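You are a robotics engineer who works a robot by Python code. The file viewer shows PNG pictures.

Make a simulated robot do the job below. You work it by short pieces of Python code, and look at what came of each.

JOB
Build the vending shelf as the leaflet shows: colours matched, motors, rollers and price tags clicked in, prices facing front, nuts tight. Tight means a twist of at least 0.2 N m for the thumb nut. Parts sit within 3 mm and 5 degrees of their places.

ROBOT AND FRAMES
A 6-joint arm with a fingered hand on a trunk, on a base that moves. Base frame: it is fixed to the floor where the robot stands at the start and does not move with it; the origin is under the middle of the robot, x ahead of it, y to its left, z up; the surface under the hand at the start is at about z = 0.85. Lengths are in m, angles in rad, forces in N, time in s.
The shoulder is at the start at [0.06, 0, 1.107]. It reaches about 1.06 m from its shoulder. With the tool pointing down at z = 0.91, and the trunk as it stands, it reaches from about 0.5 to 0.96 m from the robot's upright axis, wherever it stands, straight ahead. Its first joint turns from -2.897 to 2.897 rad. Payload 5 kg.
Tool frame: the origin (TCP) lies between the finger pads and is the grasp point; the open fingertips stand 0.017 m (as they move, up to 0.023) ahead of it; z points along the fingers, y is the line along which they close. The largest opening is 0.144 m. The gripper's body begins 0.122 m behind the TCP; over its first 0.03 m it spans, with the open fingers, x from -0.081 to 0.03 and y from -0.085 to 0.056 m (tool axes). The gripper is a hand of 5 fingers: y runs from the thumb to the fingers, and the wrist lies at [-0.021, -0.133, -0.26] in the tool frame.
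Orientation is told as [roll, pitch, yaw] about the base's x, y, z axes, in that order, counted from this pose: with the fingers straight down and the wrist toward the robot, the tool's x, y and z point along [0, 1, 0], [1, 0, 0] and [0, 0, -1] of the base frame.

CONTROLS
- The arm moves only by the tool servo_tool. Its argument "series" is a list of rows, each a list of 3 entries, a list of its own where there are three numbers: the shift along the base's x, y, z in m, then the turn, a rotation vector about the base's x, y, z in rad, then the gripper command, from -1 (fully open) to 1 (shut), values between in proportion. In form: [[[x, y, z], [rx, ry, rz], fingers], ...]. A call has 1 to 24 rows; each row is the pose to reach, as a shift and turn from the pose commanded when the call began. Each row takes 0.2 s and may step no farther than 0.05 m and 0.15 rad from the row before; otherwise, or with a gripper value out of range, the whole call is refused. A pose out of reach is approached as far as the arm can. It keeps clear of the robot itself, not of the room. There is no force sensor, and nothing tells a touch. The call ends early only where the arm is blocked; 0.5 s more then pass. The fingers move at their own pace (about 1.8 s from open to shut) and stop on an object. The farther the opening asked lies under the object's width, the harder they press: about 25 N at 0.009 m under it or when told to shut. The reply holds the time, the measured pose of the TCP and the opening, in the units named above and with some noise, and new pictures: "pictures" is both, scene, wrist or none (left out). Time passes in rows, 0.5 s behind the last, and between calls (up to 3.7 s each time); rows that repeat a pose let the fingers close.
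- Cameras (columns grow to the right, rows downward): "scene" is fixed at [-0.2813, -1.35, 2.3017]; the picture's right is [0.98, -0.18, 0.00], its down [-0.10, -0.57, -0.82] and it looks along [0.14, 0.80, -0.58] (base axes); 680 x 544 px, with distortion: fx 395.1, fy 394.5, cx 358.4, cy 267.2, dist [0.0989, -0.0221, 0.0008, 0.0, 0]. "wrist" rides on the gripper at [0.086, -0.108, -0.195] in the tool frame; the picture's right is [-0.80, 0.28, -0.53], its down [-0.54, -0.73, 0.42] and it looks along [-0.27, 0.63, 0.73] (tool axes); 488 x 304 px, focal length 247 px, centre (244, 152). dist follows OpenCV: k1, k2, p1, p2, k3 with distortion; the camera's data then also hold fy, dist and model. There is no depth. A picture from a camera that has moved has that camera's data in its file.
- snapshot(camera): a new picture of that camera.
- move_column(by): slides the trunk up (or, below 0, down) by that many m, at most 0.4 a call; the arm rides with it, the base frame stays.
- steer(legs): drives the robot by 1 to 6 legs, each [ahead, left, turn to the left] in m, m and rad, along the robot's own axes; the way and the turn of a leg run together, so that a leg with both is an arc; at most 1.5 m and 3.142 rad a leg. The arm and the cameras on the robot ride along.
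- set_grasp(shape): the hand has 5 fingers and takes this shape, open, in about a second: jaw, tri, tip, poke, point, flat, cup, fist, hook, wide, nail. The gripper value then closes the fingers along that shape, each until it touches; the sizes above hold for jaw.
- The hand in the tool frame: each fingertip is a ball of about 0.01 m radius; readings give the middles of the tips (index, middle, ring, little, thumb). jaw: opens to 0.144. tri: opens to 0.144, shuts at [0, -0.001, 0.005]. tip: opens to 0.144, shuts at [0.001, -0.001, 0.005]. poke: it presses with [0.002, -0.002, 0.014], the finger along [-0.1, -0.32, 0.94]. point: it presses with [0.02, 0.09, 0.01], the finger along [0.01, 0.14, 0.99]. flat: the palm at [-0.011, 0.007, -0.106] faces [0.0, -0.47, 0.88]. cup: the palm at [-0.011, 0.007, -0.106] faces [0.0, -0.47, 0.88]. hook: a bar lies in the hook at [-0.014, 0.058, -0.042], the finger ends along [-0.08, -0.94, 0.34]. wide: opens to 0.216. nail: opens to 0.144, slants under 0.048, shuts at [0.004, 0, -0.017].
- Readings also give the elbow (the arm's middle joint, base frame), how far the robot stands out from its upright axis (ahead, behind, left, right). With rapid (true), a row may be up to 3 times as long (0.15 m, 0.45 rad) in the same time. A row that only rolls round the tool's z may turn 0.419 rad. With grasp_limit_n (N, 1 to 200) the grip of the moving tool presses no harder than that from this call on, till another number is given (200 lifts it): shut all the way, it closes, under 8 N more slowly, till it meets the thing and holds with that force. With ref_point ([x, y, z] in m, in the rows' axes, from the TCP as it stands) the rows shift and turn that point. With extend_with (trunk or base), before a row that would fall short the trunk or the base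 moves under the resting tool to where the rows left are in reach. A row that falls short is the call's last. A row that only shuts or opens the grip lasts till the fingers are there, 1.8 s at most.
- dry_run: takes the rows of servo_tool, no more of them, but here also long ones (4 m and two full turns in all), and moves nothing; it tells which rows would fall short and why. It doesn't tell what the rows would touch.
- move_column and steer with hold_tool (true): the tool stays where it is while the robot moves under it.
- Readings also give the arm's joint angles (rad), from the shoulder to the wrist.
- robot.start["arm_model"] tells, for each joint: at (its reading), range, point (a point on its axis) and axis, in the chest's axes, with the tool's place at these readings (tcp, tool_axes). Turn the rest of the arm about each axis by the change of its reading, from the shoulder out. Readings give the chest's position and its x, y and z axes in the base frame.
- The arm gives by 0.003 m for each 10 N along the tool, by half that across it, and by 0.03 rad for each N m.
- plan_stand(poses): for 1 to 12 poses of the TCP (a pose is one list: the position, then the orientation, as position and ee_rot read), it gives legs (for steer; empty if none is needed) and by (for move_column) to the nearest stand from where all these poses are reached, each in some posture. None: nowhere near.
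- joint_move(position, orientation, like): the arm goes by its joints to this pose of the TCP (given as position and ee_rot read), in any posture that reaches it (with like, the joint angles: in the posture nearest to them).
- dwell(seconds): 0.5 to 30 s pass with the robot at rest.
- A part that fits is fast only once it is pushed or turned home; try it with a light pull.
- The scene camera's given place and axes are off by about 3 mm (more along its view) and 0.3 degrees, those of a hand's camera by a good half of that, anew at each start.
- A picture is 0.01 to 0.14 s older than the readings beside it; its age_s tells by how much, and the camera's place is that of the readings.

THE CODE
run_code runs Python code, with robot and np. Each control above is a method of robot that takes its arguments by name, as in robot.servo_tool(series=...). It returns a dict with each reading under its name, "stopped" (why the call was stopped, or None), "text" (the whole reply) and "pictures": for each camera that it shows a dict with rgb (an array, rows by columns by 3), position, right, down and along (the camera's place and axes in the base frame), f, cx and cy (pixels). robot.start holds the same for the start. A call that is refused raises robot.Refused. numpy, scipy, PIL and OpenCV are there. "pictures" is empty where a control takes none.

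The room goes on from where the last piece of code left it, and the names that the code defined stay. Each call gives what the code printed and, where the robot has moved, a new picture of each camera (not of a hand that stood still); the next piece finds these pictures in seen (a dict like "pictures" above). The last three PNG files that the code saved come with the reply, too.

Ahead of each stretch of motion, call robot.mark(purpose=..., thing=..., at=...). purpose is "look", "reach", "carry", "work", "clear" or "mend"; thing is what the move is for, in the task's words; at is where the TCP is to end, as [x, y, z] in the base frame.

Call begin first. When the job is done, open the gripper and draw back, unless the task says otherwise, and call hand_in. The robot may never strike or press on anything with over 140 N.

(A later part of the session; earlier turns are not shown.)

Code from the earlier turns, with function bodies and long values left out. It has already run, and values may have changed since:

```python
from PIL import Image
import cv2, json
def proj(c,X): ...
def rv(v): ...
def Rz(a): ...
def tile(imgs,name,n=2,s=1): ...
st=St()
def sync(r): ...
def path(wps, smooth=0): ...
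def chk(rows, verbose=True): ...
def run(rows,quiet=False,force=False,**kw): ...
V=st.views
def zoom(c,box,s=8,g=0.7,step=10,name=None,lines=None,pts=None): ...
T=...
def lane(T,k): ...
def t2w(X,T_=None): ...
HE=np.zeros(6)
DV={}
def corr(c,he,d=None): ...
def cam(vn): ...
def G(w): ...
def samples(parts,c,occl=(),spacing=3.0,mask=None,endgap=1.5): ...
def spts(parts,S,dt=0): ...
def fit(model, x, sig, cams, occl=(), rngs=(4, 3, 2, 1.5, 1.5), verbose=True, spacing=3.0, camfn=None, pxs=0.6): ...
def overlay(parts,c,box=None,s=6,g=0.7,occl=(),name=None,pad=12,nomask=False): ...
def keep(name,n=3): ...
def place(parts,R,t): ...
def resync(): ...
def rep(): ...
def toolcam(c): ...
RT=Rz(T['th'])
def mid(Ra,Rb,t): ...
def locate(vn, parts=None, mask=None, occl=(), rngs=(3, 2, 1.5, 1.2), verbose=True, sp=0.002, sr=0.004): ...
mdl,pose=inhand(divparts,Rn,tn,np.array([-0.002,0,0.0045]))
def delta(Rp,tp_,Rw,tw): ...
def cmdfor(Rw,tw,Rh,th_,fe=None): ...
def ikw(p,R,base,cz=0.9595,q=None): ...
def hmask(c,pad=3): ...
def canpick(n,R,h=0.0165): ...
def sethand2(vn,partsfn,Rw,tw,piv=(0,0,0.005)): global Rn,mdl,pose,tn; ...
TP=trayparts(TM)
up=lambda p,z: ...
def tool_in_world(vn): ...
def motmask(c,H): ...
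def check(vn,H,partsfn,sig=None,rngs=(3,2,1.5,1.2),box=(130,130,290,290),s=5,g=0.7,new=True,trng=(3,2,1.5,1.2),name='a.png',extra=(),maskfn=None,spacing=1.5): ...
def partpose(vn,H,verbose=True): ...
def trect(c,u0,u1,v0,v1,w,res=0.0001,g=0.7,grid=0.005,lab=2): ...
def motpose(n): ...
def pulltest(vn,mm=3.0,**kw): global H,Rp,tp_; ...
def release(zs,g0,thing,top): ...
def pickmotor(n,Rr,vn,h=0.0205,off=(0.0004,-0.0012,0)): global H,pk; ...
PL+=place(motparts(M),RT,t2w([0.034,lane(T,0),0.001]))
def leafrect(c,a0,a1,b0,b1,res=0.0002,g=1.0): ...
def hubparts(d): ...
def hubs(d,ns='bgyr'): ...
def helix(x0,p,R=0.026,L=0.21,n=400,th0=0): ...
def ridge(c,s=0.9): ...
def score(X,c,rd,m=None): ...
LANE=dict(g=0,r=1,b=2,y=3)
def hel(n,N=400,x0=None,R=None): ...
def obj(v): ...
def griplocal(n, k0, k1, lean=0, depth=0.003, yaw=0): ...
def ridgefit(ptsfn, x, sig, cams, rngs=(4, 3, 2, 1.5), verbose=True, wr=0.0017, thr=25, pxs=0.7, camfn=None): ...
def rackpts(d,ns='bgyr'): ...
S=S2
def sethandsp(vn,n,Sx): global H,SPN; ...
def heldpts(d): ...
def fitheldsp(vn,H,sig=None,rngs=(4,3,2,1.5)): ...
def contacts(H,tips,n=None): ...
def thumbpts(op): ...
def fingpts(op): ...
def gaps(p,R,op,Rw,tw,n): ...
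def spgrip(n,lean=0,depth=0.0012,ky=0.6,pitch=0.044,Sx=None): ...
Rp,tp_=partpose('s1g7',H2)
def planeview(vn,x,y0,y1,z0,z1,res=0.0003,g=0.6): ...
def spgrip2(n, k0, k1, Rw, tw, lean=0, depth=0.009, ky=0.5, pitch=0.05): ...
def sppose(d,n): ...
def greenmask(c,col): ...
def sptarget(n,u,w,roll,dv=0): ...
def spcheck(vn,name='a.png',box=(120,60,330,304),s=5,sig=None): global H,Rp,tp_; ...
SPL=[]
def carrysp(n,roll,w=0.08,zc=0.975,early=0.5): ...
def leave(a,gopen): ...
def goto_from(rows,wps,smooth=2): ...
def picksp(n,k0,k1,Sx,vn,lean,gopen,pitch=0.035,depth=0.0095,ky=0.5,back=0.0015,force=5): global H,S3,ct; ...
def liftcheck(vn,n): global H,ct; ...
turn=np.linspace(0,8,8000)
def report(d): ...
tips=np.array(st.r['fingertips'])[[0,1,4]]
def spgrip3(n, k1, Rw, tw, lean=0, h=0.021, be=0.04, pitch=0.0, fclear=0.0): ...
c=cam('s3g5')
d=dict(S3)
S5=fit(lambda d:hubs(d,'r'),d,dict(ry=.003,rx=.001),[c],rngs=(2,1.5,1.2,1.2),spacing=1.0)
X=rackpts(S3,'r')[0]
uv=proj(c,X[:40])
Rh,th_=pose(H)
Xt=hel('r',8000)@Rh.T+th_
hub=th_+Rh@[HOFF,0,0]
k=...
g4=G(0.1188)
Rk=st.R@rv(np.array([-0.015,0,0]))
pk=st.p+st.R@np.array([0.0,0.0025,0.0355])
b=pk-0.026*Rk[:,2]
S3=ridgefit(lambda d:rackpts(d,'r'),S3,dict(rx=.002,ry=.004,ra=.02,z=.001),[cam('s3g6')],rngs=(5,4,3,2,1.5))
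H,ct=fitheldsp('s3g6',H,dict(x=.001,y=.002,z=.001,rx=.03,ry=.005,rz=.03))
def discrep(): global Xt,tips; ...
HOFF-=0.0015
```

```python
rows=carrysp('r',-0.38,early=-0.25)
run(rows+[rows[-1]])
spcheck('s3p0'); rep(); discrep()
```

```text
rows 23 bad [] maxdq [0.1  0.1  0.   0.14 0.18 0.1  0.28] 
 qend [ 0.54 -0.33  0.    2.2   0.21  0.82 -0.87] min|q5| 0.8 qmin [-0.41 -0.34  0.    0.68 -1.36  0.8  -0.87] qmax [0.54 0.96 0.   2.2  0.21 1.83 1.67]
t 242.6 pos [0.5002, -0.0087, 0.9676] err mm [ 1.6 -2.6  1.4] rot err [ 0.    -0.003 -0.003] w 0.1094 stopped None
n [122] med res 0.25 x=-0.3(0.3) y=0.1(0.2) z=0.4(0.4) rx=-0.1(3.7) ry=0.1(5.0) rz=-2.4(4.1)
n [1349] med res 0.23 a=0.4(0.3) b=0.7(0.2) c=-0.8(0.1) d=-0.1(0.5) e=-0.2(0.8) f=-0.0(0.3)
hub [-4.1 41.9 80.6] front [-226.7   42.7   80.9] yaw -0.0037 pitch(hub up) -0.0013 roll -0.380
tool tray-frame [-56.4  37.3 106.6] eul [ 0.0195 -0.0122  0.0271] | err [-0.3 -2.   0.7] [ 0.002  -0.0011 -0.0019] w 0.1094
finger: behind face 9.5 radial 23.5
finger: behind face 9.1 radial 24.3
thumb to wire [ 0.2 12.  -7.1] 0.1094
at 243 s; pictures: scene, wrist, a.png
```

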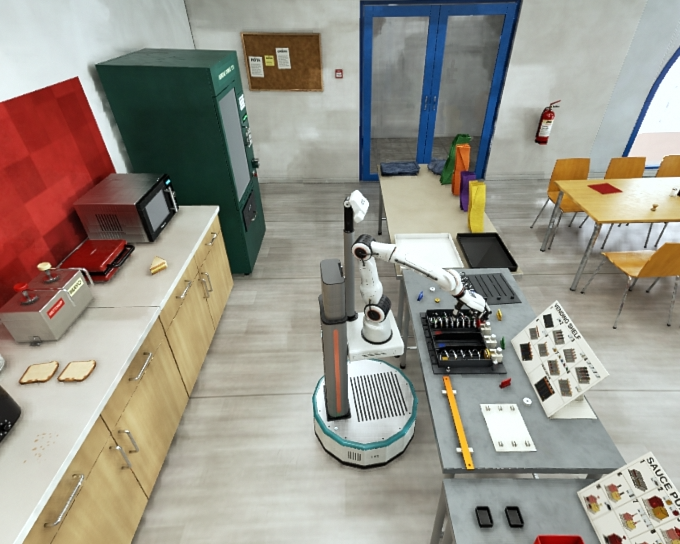

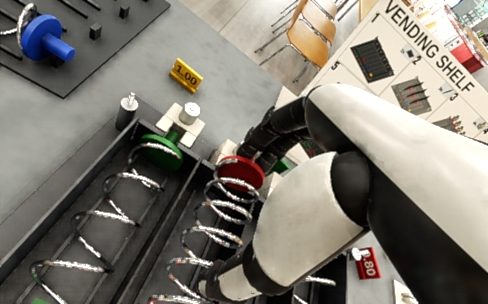

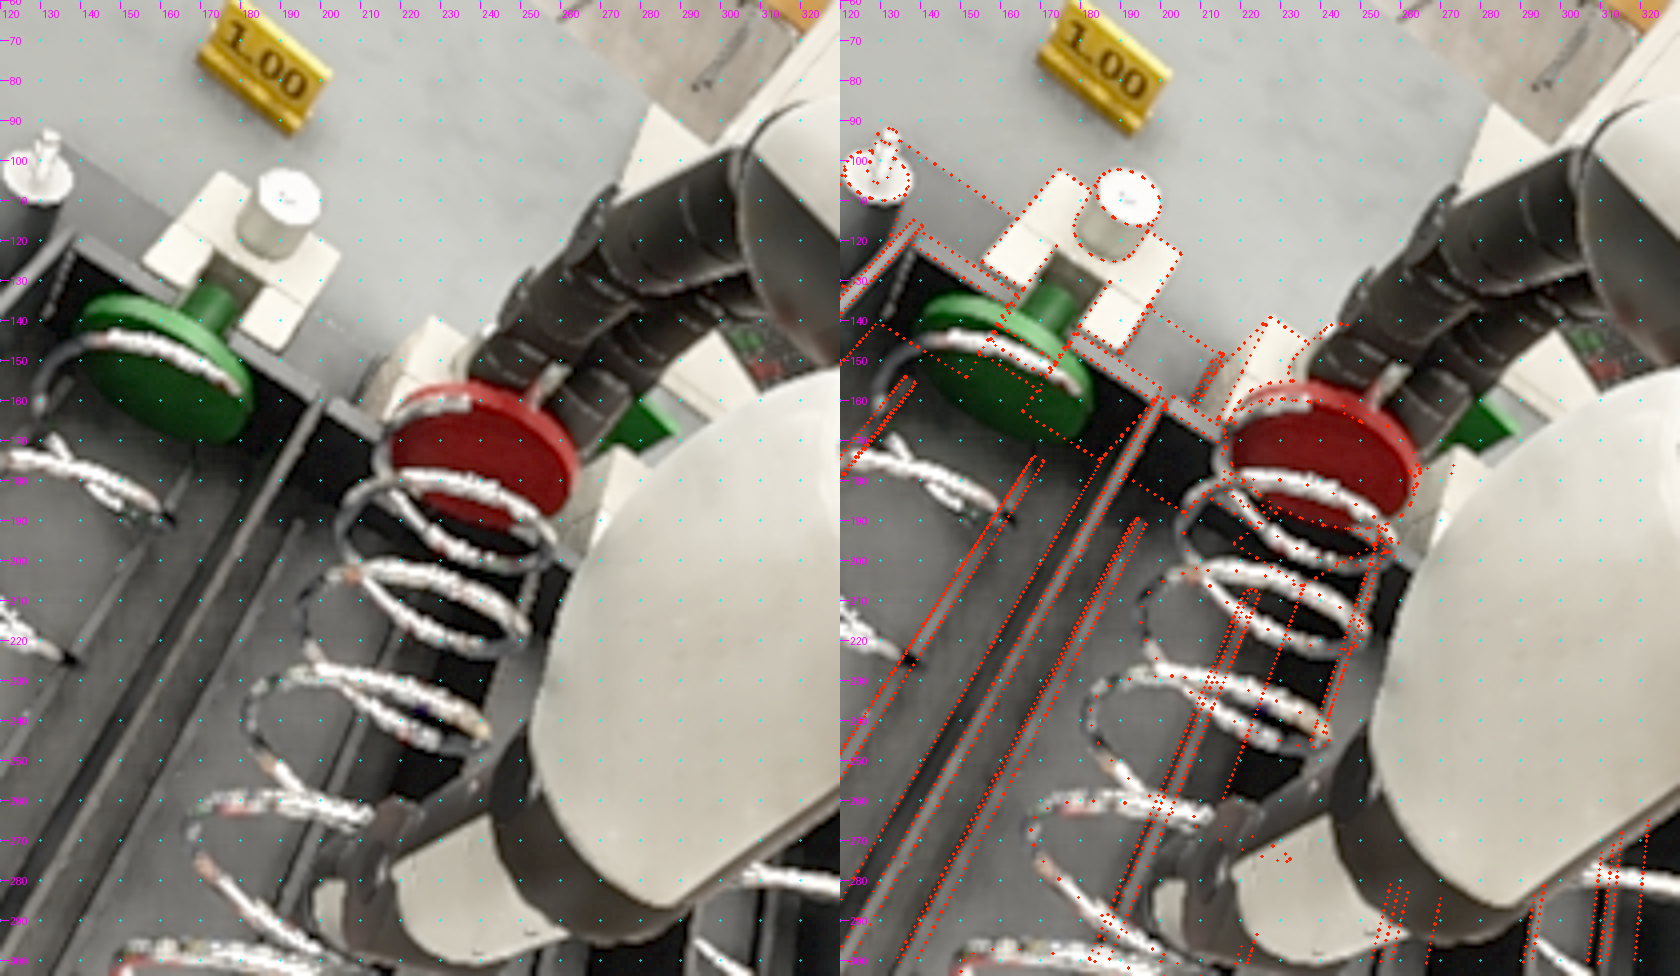

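```python
def lanepose(d,n):
    Rl=RT@Rz(d[n+'yaw'])@rv(np.array([0,-d[n+'pit'],0]))@rv(np.array([d[n+'roll'],0,0])); return Rl,t2w([d[n+'u'],lane(T,LANE[n])+d[n+'v'],d[n+'w']])
def lanehub(d,n): return place(hubparts(S),*lanepose(d,n))
def lanewire(d,n):
    Rl,tl=lanepose(d,n); return [hel(n,420,d['x0'])@Rl.T+tl]
LP=dict(x0=0.0066)
for k in 'grby': LP.update({k+'u':-0.003,k+'v':0.0,k+'w':0.029,k+'yaw':0.0,k+'pit':0.0,k+'roll':0.0})
LP['groll']=-0.5
cs=[cam(v) for v in ['s3p0','s2p0','s2p1','s2p2']]
for c in cs: c['mask']=hmask(c,2)
LP=fit(lambda d:lanehub(d,'g'),LP,dict(gu=.003,gv=.002,gw=.002),cs,occl=TP+PL,rngs=(3,2,1.5,1.2),spacing=1.0)
LP=ridgefit(lambda d:lanewire(d,'g'),LP,dict(groll=.4,gyaw=.02,gpit=.01),cs)
c=cs[0]; X=np.concatenate([lanewire(LP,'g')[0][::2],spts(lanehub(LP,'g'),samples(lanehub(LP,'g'),c,TP+PL,1.5,None,0.3))])
tile([zoom(c,(115,110,205,200),9,0.6),zoom(c,(115,110,205,200),9,0.6,pts=X)],'b.png',2)
Rw,tw=sptarget('r',-0.0025,0.066,-0.38,0.0); Rw=RT@rv(np.array([0,-0.035,0]))@rv(np.array([-0.38,0,0]))
pc,Rc=delta(Rp,tp_,Rw,tw)
run(path([(pc,Rc,1,0.007),(pc+[0,0,-0.0245],Rc,1,0.004)]))
spcheck('s3p1'); rep(); discrep()
```

```text
n [105, 85, 65, 68] med res 0.25 gu=-5.1(0.2) gv=0.5(0.2) gw=27.9(0.3)
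n [120, 79, 128, 90] med res 0.26 groll=-805.5(11.7) gyaw=-3.1(2.4) gpit=-6.0(1.8)
t 245.0 pos [0.5005, -0.0081, 0.9259] err mm [ 1.1 -2.4  1.1] rot err [ 0.001 -0.001 -0.004] w 0.1093 stopped None
n [129] med res 0.26 x=-0.0(0.3) y=-0.1(0.2) z=0.6(0.4) rx=5.3(3.8) ry=0.2(5.0) rz=2.5(5.0)
n [1364] med res 0.24 a=-0.6(0.2) b=-0.5(0.1) c=0.1(0.1) d=0.3(0.4) e=-0.2(0.8) f=0.5(0.3)
hub [-2.4 42.7 40.3] front [-224.9   44.5   34.3] yaw -0.0081 pitch(hub up) 0.0271 roll -0.380
tool tray-frame [-54.5  39.3  64.1] eul [ 0.0181 -0.0461  0.027 ] | err [ 0.9 -0.5 -0.4] [ 0.0018  0.0013 -0.0057] w 0.1093
finger: behind face 9.6 radial 24.0
finger: behind face 9.3 radial 24.7
thumb to wire [-0.3 11.4 -6.1] 0.1093
at 245 s; pictures: scene, wrist, b.png, a.png
```

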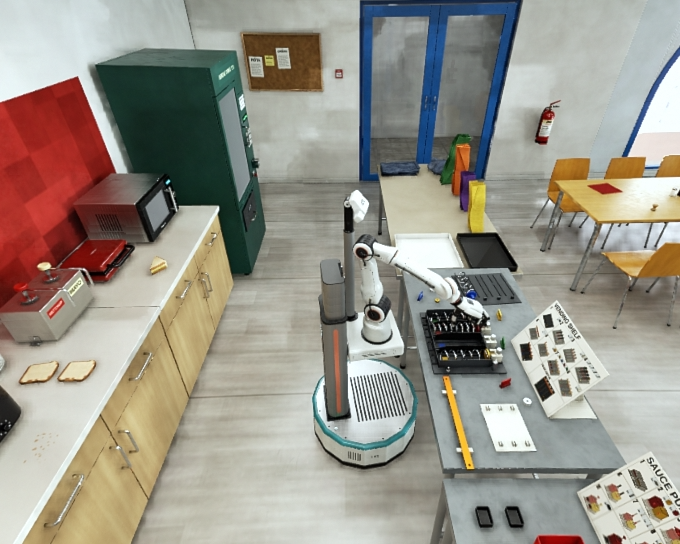

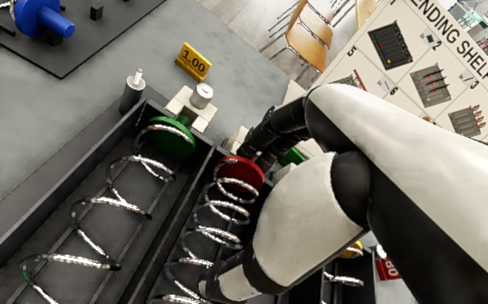

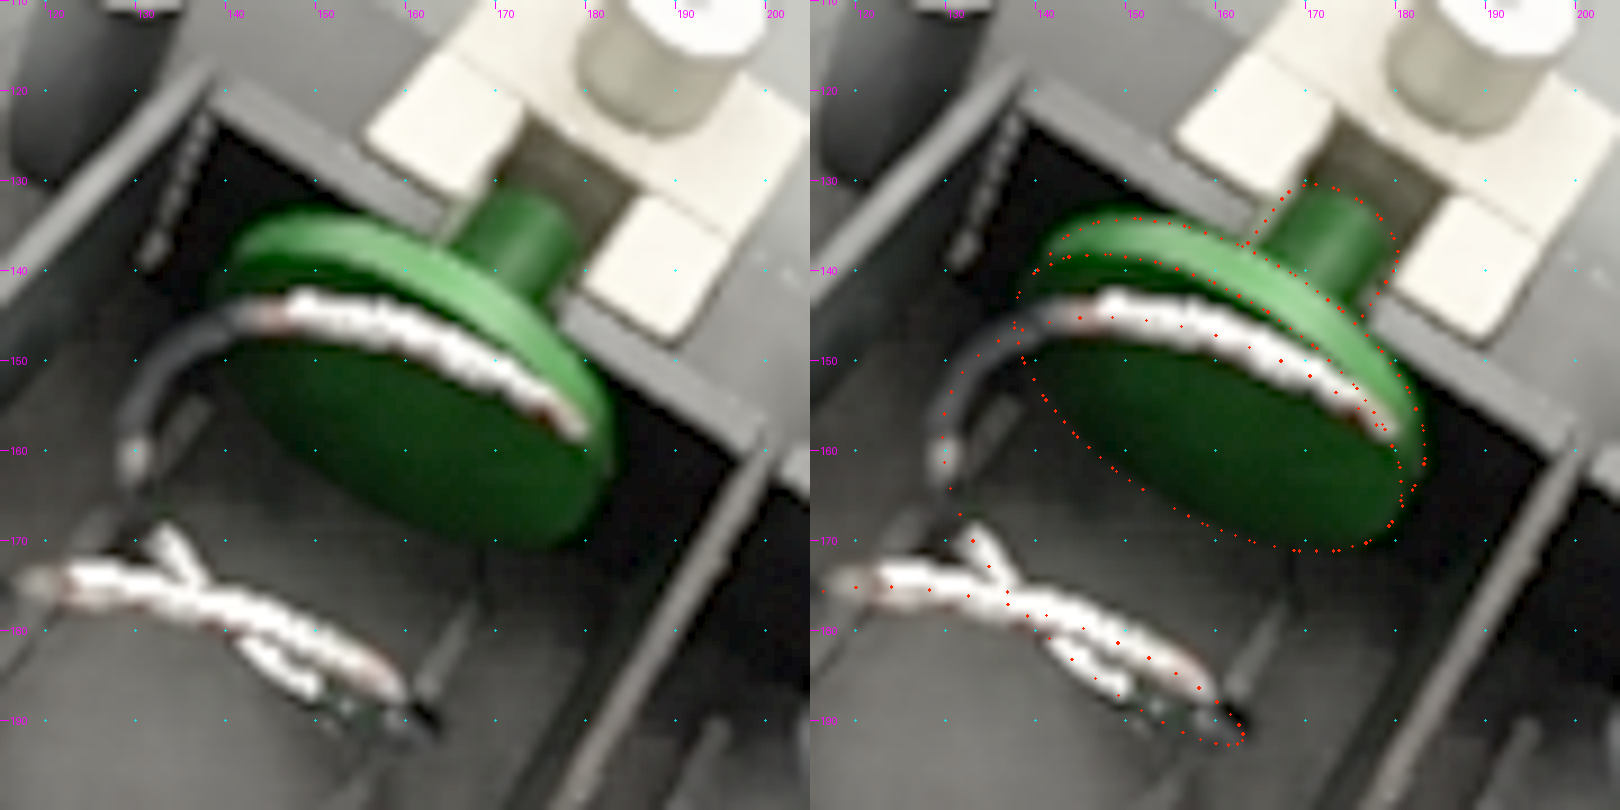

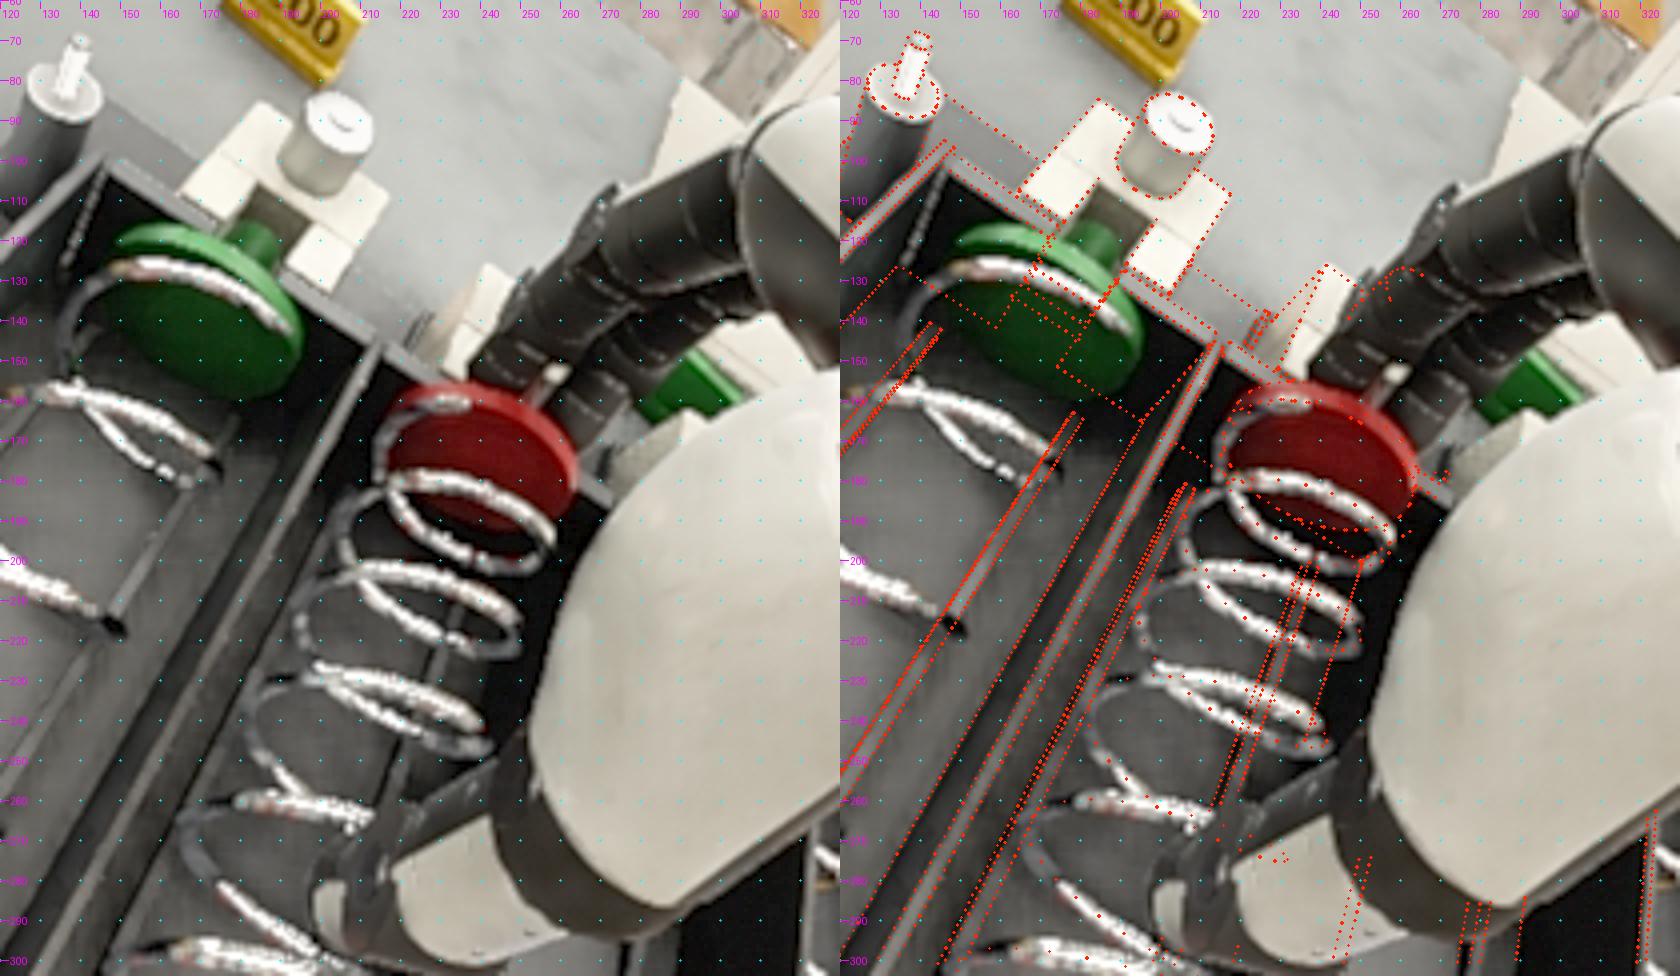

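```python
Rw=RT@rv(np.array([0,-0.038,0]))@rv(np.array([-0.38,0,0])); _,tw=sptarget('r',-0.0018,0.0385,0,0.0)
pc,Rc=delta(Rp,tp_,Rw,tw)
run([(pc,Rc,1),(pc,Rc,1)])
robot.mark(purpose='clear',thing='red spiral',at=list(map(float,pc+[0,0,0.035])))
run([(pc,Rc,1),(pc,Rc,1)],grasp_limit_n=1)
keep('s3p2')
gq=G(0.1125)
run([(pc,Rc,gq)]+[(pc+[0,0,d],Rc,gq) for d in (0.006,0.018,0.035)])
keep('s3p3'); print(st.r['fingertips'])
def lanemask(vn,ns):
    c=corr(V[vn],HE); m=hmask(c,2).copy()
    for n in ns:
        L=lanewire(LP,n)[0]; dep=(L-c['position'])@np.array(c['along']); cv2.polylines(m,[np.round(proj(c,L[dep>0.05])-0.5).astype(np.int32)],False,1,9)
    return m
def lanehubs(ns): return sum([lanehub(LP,n) for n in ns],[])
def loc2(vn,ns='gry',extra=(),rngs=(3,2,1.5,1.2),**k): DV[vn]=locate(vn,parts=TP+PL+list(extra),mask=lanemask(vn,ns),occl=lanehubs(ns),rngs=rngs,**{'sp':0.0008,'sr':0.001,**k})
def lanefit(n,vns,name=None,box=None,s=7):
    global LP
    cs=[cam(v) for v in vns]
    for c in cs: c['mask']=hmask(c,2)
    LP=fit(lambda d:lanehub(d,n),LP,{n+'u':.003,n+'v':.001,n+'w':.001},cs,occl=TP+PL,rngs=(3,2,1.5,1.2),spacing=1.0)
    LP=ridgefit(lambda d:lanewire(d,n),LP,{n+'roll':.5,n+'yaw':.02,n+'pit':.01},cs)
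    c=cs[0]; X=np.concatenate([lanewire(LP,n)[0][::2],spts(lanehub(LP,n),samples(lanehub(LP,n),c,TP+PL,1.5,None,0.3))])
    if name:
        if box is None:
            q=proj(c,lanepose(LP,n)[1]); box=(int(max(0,q[0]-60)),int(max(0,q[1]-35)),int(q[0]+45),int(min(304,q[1]+70)))
        tile([zoom(c,box,s,0.6),zoom(c,box,s,0.6,pts=X)],name,2)
LP['rroll']=-2.2; LP['ru']=-0.002
loc2('s3p3'); lanefit('r',['s3p3'],'a.png')
```

```text
t 245.5 pos [0.5008, -0.007, 0.9224] err mm [ 1.1 -0.7  0.3] rot err [-0.001 -0.001  0.003] w 0.1089 stopped None
t 246.3 pos [0.5013, -0.0071, 0.9225] err mm [ 1.6 -0.8  0.4] rot err [ 0.001 -0.002  0.002] w 0.1094 stopped None
t 248.0 pos [0.5006, -0.0095, 0.9582] err mm [ 0.9 -3.2  1.1] rot err [ 0.001 -0.002  0.002] w 0.1116 stopped None
[[0.0128, 0.0666, 0.006], [-0.0118, 0.0659, 0.0062], [-0.0359, -0.0091, -0.0796], [-0.0522, -0.0117, -0.0884], [-0.0006, -0.0677, 0.004]]
n [1294] med res 0.23 a=-0.1(0.3) b=0.4(0.1) c=-1.2(0.1) d=0.1(0.5) e=0.5(0.8) f=-0.4(0.3)
n [85] med res 0.23 ru=-1.2(0.6) rv=-0.5(0.3) rw=29.5(0.8)
n [113] med res 0.25 rroll=-2583.1(32.6) ryaw=9.1(3.9) rpit=1.9(3.8)
at 248 s; pictures: scene, wrist, a.png
```

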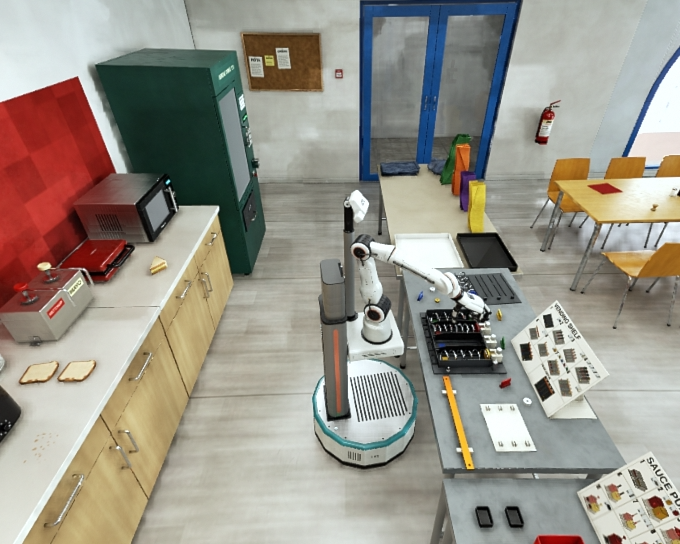

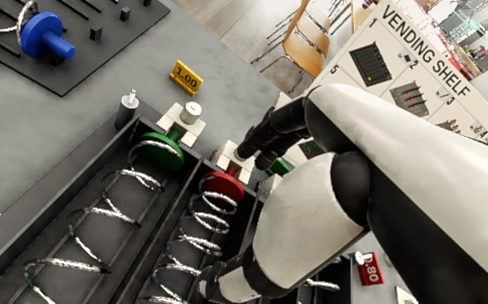

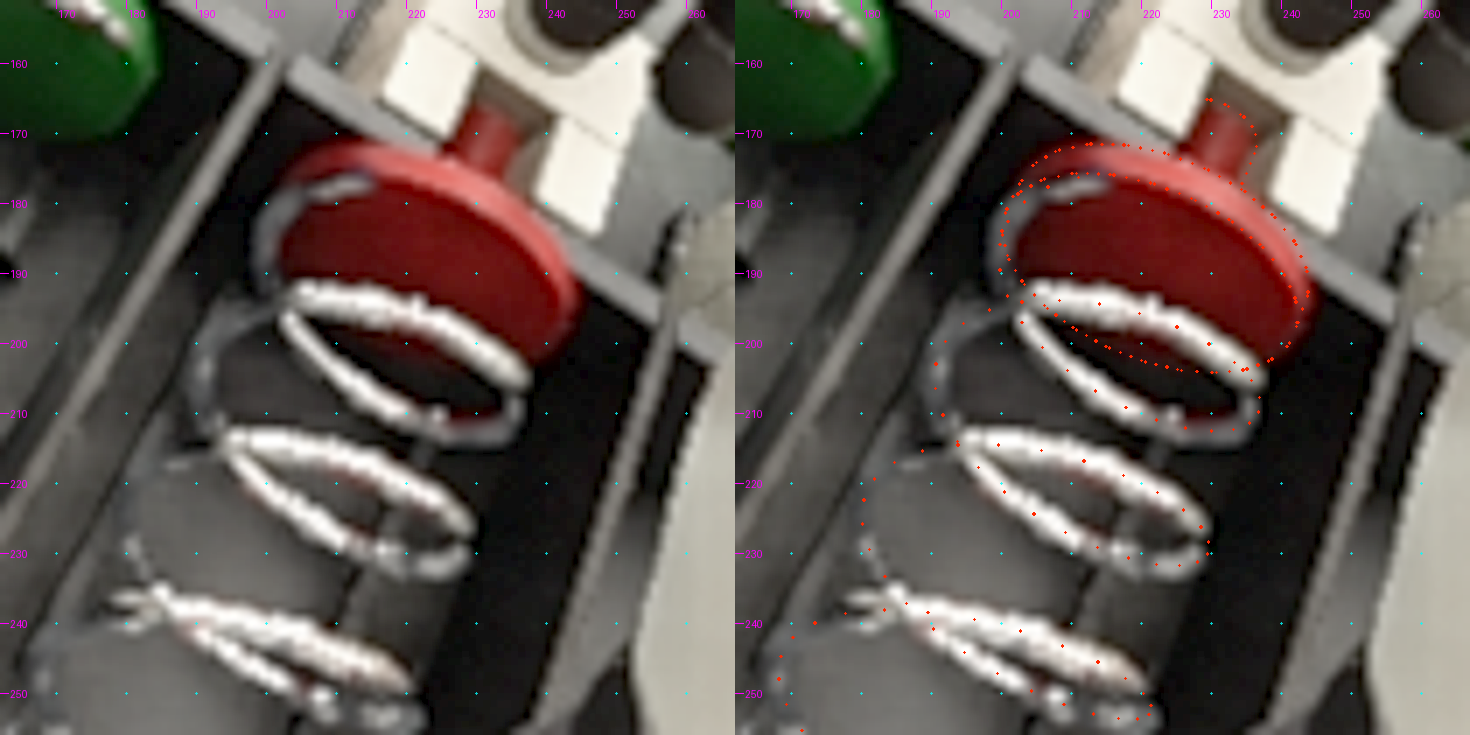

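```python
SPL.append(lanewire(LP,'r')[0]); SPL[0]=lanewire(LP,'g')[0]
pk,Rk,wd=spgrip2('b',1,3,*sppose(S,'b'),lean=0.0,pitch=0.035,depth=0.0095,ky=0.4); print(pk,wd); g2=G(wd+0.010)
hov=pk-0.036*Rk[:,2]
robot.mark(purpose='reach',thing='blue spiral',at=list(map(float,pk)))
b=st.p.copy()
rows=path([(up(b,0.972)+[0.015,0.02,0],None,None,0.03),(up(hov*0.9+b*0.1,0.972),mid(st.R,Rk,0.92),g2,0.045,0.14),(hov,Rk,g2,0.025)],smooth=2)
run(rows)
keep('s4g0'); print(st.r['fingertips']); rep(); c=cam('s4g0'); c['mask']=hmask(c,1)
S3=ridgefit(lambda d:rackpts(d,'b'),S,dict(bx=.002,by=.003,ba=.02,z=.001),[c])
S5=fit(lambda d:hubs(d,'b'),S3,dict(by=.003,bx=.001),[c],rngs=(3,2,1.5,1.2),spacing=1.0)
tile([zoom(c,(120,90,330,304),4,pts=np.concatenate(rackpts(S3,'b'))[::2]),overlay(hubs(S5,'b'),c,(200,110,290,200),9,0.6,nomask=True)],'a.png',2)
```

```text
[0.6394 0.3766 0.9074] 0.10978
t 251.3 pos [0.6401, 0.3756, 0.9439] err mm [0.6 0.2 0.5] rot err [-0.005  0.002 -0.002] w 0.1198 stopped None
[[0.013, 0.07, 0.0065], [-0.0116, 0.0711, 0.0059], [-0.0364, -0.01, -0.0792], [-0.052, -0.0119, -0.0877], [0.0001, -0.0707, 0.0043]]
tool tray-frame [ 29.2 439.2  82.1] eul [-0.0026  0.0302 -1.3979] | err [ 0.6  2.2 -0.9] [-0.0051  0.0018 -0.0015] w 0.1198
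n [170] med res 0.25 bx=637.0(0.4) by=250.4(0.2) ba=-1643.4(2.7) z=885.8(0.5)
n [30] med res 0.28 by=250.9(0.4) bx=636.4(0.3)
at 251 s; pictures: scene, wrist, a.png
```

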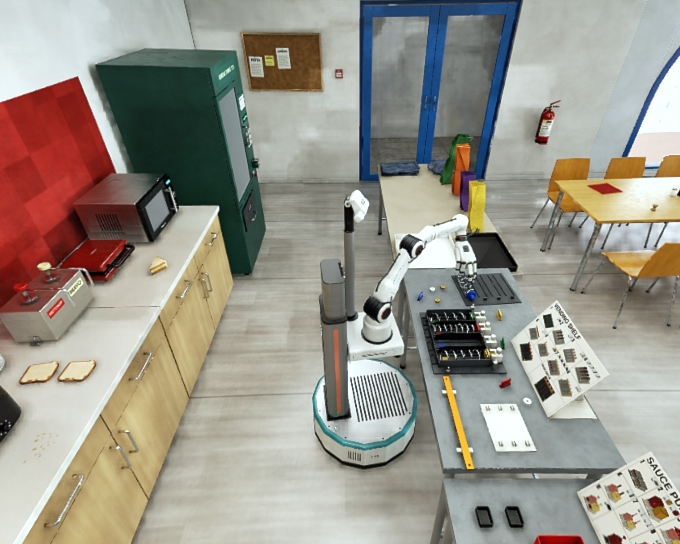

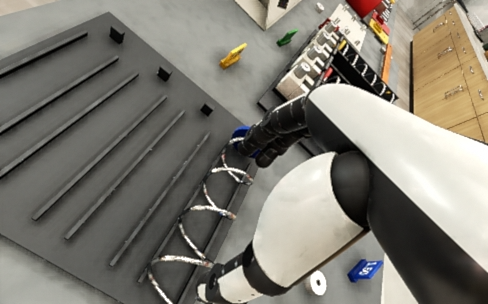

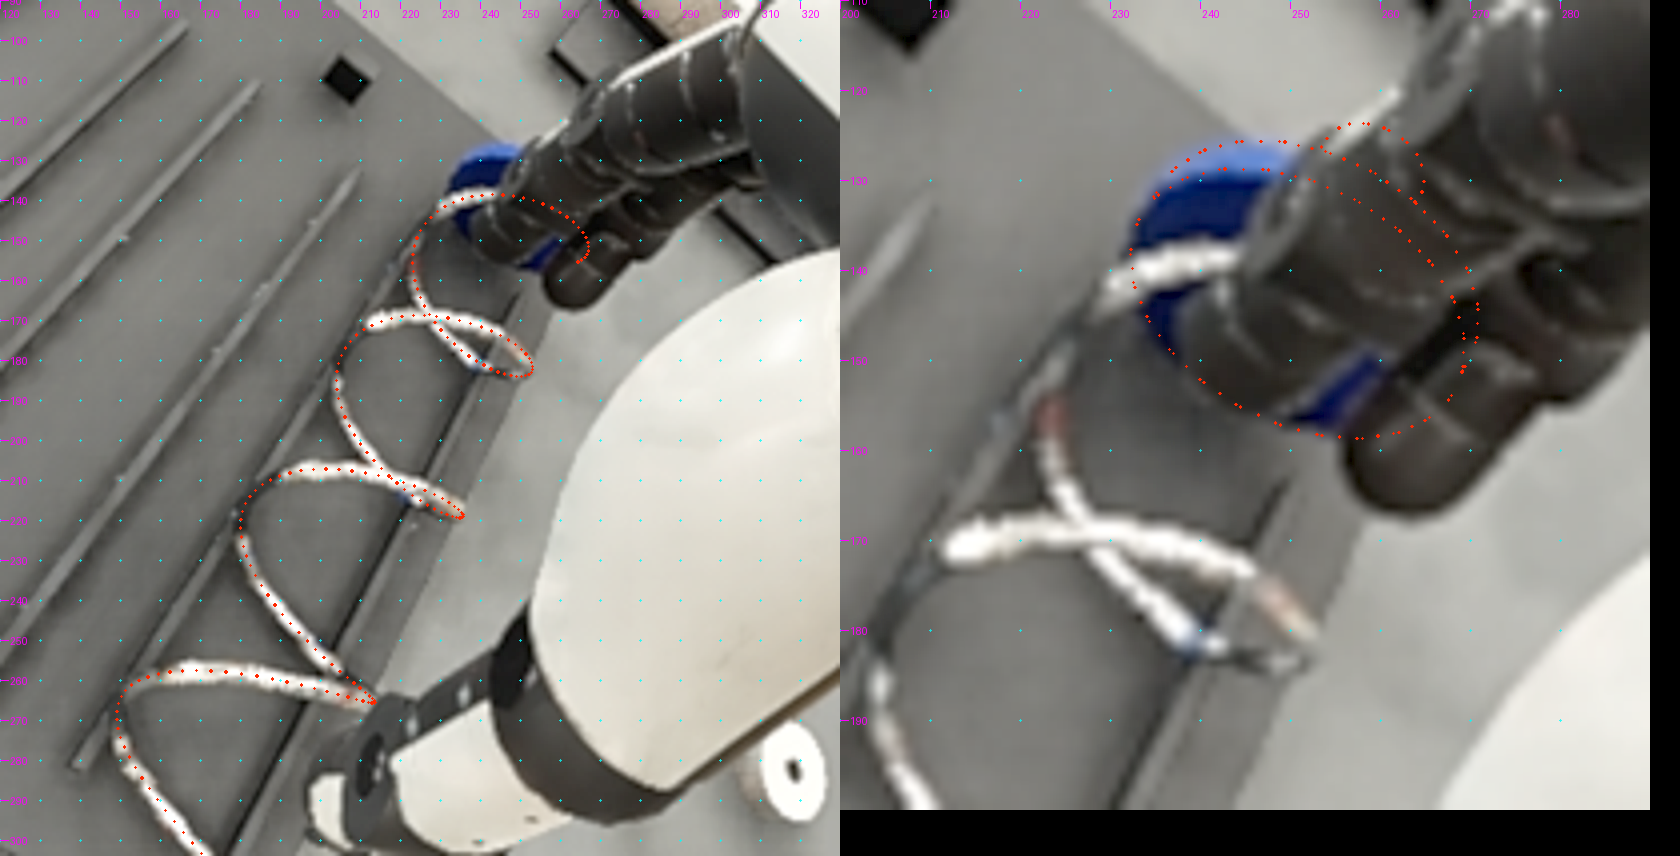

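```python
HOFF=-0.0005
S3['bx']-=0.0005
picksp('b',1,3,S3,'s4g1',0.0,g2,pitch=0.02,depth=0.011,ky=0.4,back=0.0,force=5)
if st.r['gripper_width']>0.107:
    run([(st.p,st.R,1)]*2); keep('s4g1b'); H,ct=fitheldsp('s4g1b',H,dict(x=.001,y=.002,z=.001,rx=.03,ry=.005,rz=.03)); contacts(H,st.r['fingertips'])
liftcheck('s4g2','b')
```

```text
t 254.8 pos [0.6381, 0.3764, 0.9054] err mm [ 0.1 -1.5 -0.5] rot err [-0.001 -0.002 -0.005] w 0.0997 stopped None
tool tray-frame [ 27.1 439.8  44.5] eul [ 0.0003  0.0222 -1.3785] | err [ 0.4  0.5 -1.1] [ 0.0022  0.0001 -0.0026] w 0.0997
n [121] med res 0.23 bx=632.2(0.4) by=249.9(0.2) ba=-1647.6(2.4) z=886.2(0.5)
n [137] med res 0.25 x=-0.2(0.2) y=-0.2(0.2) z=-1.1(0.6) rx=13.8(5.0) ry=0.1(5.0) rz=-2.5(2.6)
index tip [12.3 60.1  5.1] to wire [  3.8 -10.1  -7.4] dist 13.0 elev deg 34 turn 1.37
middle tip [-11.9  62.7   5. ] to wire [-8.2 -4.8 -9.4] dist 13.4 elev deg 45 turn 1.15
thumb tip [ -0.3 -60.7   3.6] to wire [-2.4 10.3 -9.6] dist 14.3 elev deg 42 turn 3.17
t 255.6 pos [0.6385, 0.3751, 0.9143] err mm [ 0.5 -2.8  1.4] rot err [-0.001 -0.002 -0.005] w 0.0997 stopped None
n [164] med res 0.26 x=-0.4(0.2) y=-0.5(0.2) z=-1.9(0.6) rx=20.2(4.8) ry=0.1(5.0) rz=-1.9(2.4)
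part at [ 39.5 313.1  34.1] rot [ 0.0132  0.0183 -1.5008]
index tip [12.3 60.1  5.1] to wire [  4.  -10.4  -7.5] dist 13.4 elev deg 34 turn 1.38
middle tip [-11.9  62.7   5. ] to wire [-8.6 -5.1 -9.7] dist 13.9 elev deg 44 turn 1.15
thumb tip [ -0.3 -60.7   3.6] to wire [ -3.1  10.2 -10.4] dist 14.9 elev deg 44 turn 3.17
at 256 s; pictures: scene, wrist, a.png
```

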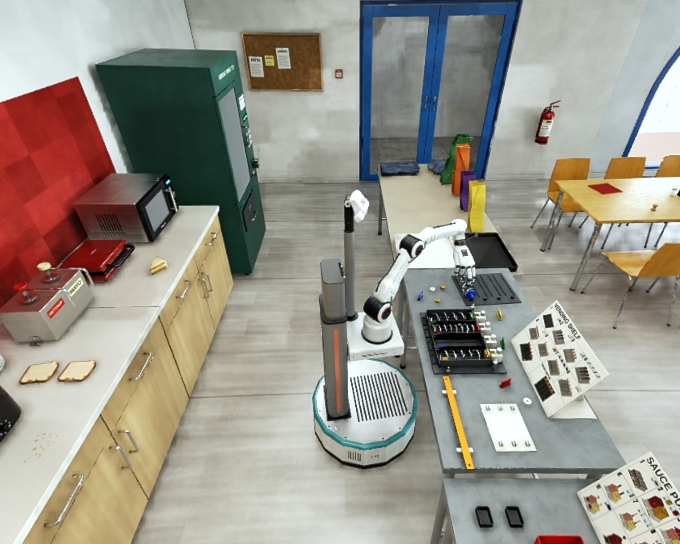

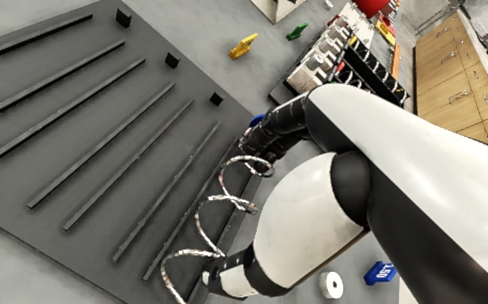

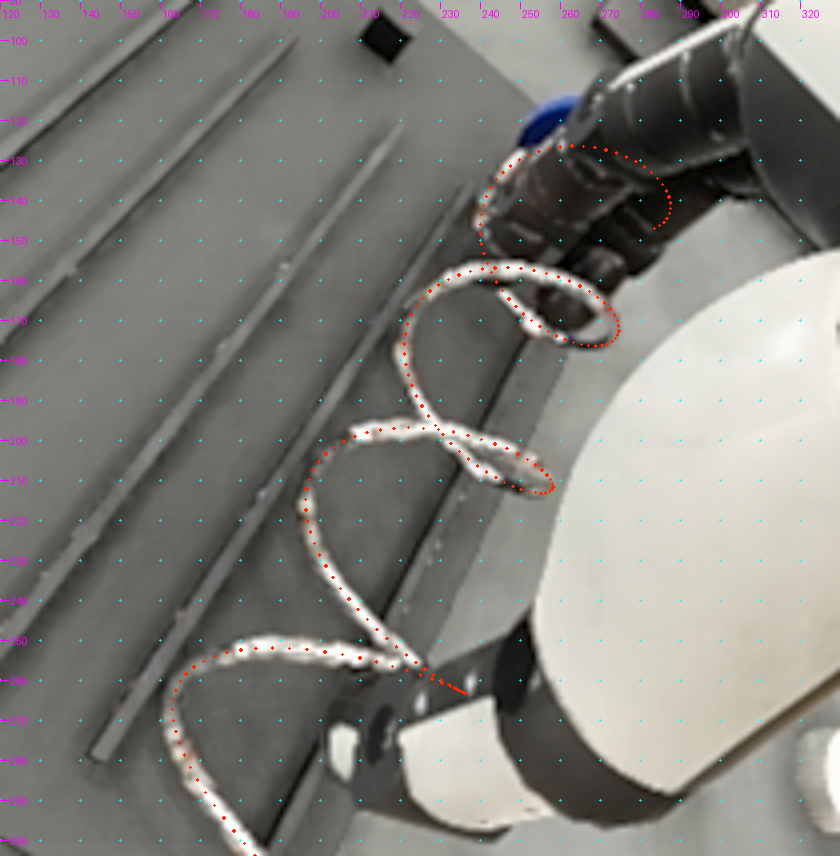

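```python
rows=carrysp('b',0.0)
run(rows+[rows[-1]])
_locate=locate
def spcheck2(vn,ns='gry',**k):
    global locate
    ex=lanehubs(ns)
    locate=lambda v,parts=None,mask=None,**kk:_locate(v,parts=parts,mask=mask,occl=ex,**kk)
    try: spcheck(vn,**k)
    finally: locate=_locate
spcheck2('s4p0'); rep(); print(st.r['fingertips'])
Rh,th_=pose(H); ct=toolcam(V['s4p0']); ct['mask']=hmask(V['s4p0'],1)
tile([overlay(place(hubparts(S),Rh,th_+Rh@[off,0,0]),ct,(240,105,280,145),10,0.6,nomask=True) for off in (0.001,-0.001,-0.003)],'b.png',3)
```

```text
rows 23 bad [] maxdq [0.15 0.11 0.   0.15 0.21 0.14 0.35] 
 qend [ 0.9  -0.35  0.    2.23  0.33  1.07 -1.46] min|q5| 0.87 qmin [-0.59 -0.48  0.    1.13 -1.31  0.87 -1.46] qmax [0.9  0.59 0.   2.24 0.33 2.19 1.44]
DRY: would fall short: row 18, 19, 20, 21, 22, 23, 24 (row 18: the arm would meet the robot's body; short by 0.028 m and 0.07 rad; another posture of the arm reaches the last pose; with extend_with the robot looks for a place from which the rows are in reach)
fingertips at the last pose, as now bent (base frame): [[0.473, -0.07, 0.952], [0.475, -0.094, 0.953], [0.405, -0.115, 1.048], [0.404, -0.132, 1.056], [0.352, -0.079, 0.955]]
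Traceback (most recent call last):
  File "code162", line 2, in <module>
    run(rows+[rows[-1]])
    ~~~^^^^^^^^^^^^^^^^^
  File "code12", line 22, in run
    if not force and not dry(rows): raise RuntimeError('dry run failed')
                                    ^^^^^^^^^^^^^^^^^^^^^^^^^^^^^^^^^^^^
RuntimeError: dry run failed
at 256 s; pictures: scene, wrist
```

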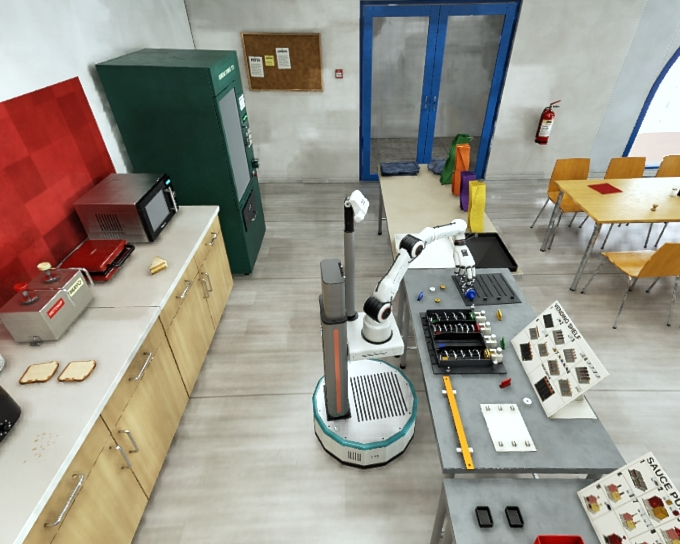

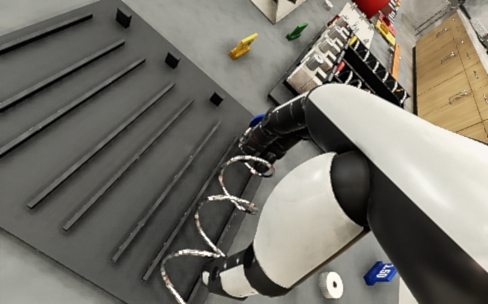

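```python
print(st.r['robot x, y, heading'],st.r['stands out'])
run(path([(st.p+[0,0,0.012],None,1,0.012),(up(st.p,0.997),None,1,0.025)]))
bx,by,bh=st.r['robot x, y, heading']
leg=Rz(-bh)@np.array([-0.125-bx,-0.115-by,0])
r=robot.steer(legs=[[float(leg[0]),float(leg[1]),0.0]]); print(r['text'][:900]); g=st.g; sync(r); st.g=g; resync()
keep('s4g3'); H,ct=fitheldsp('s4g3',H,dict(x=.002,y=.003,z=.001,rx=.05,ry=.005,rz=.05),rngs=(6,4,3,2,1.5)); partpose('s4g3',H)
```

```text
[0.0185, 0.1468, -0.002] [0.72, 0.319, 0.41, 0.319]
t 256.7 pos [0.6392, 0.3757, 0.9986] err mm [ 1.2 -2.2  1.6] rot err [-0.001 -0.004 -0.005] w 0.0994 stopped None
time_s: 259.3
position: [0.4947, 0.1158, 0.9965]
ee_rot: [-0.002, 0.019, -1.527]
gripper_width: 0.1014
shape: tri
fingertips: [[0.012, 0.06, 0.0062], [-0.0119, 0.0614, 0.006], [-0.0355, -0.0073, -0.0916], [-0.0522, -0.0083, -0.0994], [-0.0003, -0.0607, 0.0036]]
joint angles: [-0.586, 0.585, 0.0, 1.018, -1.424, 2.347, 1.166]
elbow: [0.1246, 0.0152, 1.2337]
trunk travel left (down, up): [-0.37, 0.22]
robot x, y, heading: [-0.1249, -0.1109, 0.002]
stands out: [0.72, 0.319, 0.418, 0.319]
chest position: [-0.1252, -0.1103, 0.9603]
chest axes: [[1.0, -0.0004, -0.0012], [0.0004, 1.0, -0.0013], [0.0012, 0.0013, 1.0]]
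resync [ 1.3  2.2 -0.2] [-0.001  -0.0013  0.0021]
n [160] med res 0.23 x=-0.3(0.2) y=-0.2(0.2) z=-1.4(0.5) rx=17.1(4.8) ry=0.1(5.0) rz=3.0(2.4)
part at [-65.3  34.  117.1] rot [ 0.0074  0.0121 -1.5092]
at 259 s; pictures: scene, wrist
```

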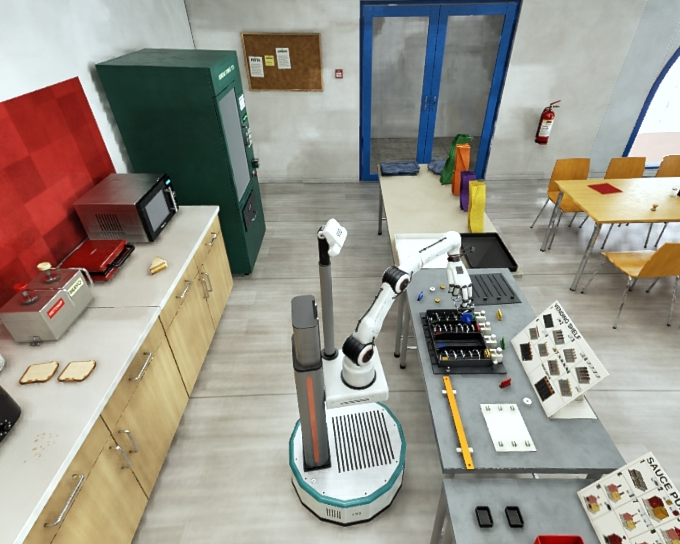

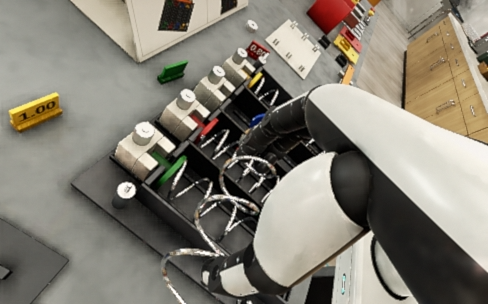

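```python
Rh,th_=pose(H); Rw,tw=sptarget('b',-0.0035,0.08,0.0)
pc,Rc=cmdfor(Rw,tw,Rh,th_,(np.zeros(3),np.zeros(3)))
rows=path([(up(pc,0.992),Rc,1,0.035,0.13),(pc,Rc,1,0.015)],smooth=1); chk(rows)
run(rows+[rows[-1]])
_locate=locate
def spcheck2(vn,ns='gry',**k):
    global locate
    ex=lanehubs(ns)
    locate=lambda v,parts=None,mask=None,**kk:_locate(v,parts=parts,mask=mask,occl=ex,**kk)
    try: spcheck(vn,**k)
    finally: locate=_locate
spcheck2('s4p0'); rep(); print(st.r['fingertips'])
Rh,th_=pose(H); ct=toolcam(V['s4p0']); ct['mask']=hmask(V['s4p0'],1)
tile([overlay(place(hubparts(S),Rh,th_+Rh@[off,0,0]),ct,(240,105,280,145),10,0.6,nomask=True) for off in (0.001,-0.001,-0.003)],'b.png',3)
```

```text
rows 15 bad [] maxdq [0.09 0.11 0.   0.16 0.18 0.2  0.27] 
 qend [-0.03 -0.27  0.    2.16 -0.23  0.71 -0.11] min|q5| 0.71 qmin [-0.59 -0.29  0.    1.02 -1.42  0.71 -0.13] qmax [-0.03  0.58  0.    2.16 -0.23  2.35  1.22]
t 263.5 pos [0.4131, -0.0824, 0.959] err mm [ 1.3 -2.8  1.5] rot err [ 0.003  0.001 -0.006] w 0.1014 stopped None
n [160] med res 0.25 x=-0.8(0.2) y=-0.2(0.2) z=-1.7(0.4) rx=14.7(4.4) ry=-0.1(5.0) rz=4.8(2.5)
n [2054] med res 0.27 a=-0.8(0.2) b=-0.9(0.2) c=0.7(0.1) d=2.0(0.5) e=-1.0(0.6) f=1.1(0.3)
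hub [ -3.9 -45.9  80.1] front [-226.5  -44.3   79.7] yaw -0.0072 pitch(hub up) 0.0019 roll 0.004
tool tray-frame [-131.4  -47.4   96.1] eul [0.0025 0.0059 0.1218] | err [ 0.  -1.5 -1. ] [ 0.0021  0.0011 -0.0064] w 0.1014
[[0.012, 0.06, 0.0062], [-0.0119, 0.0614, 0.006], [-0.0355, -0.0073, -0.0916], [-0.0522, -0.0083, -0.0994], [-0.0005, -0.0606, 0.0053]]
at 264 s; pictures: scene, wrist, a.png, b.png
```

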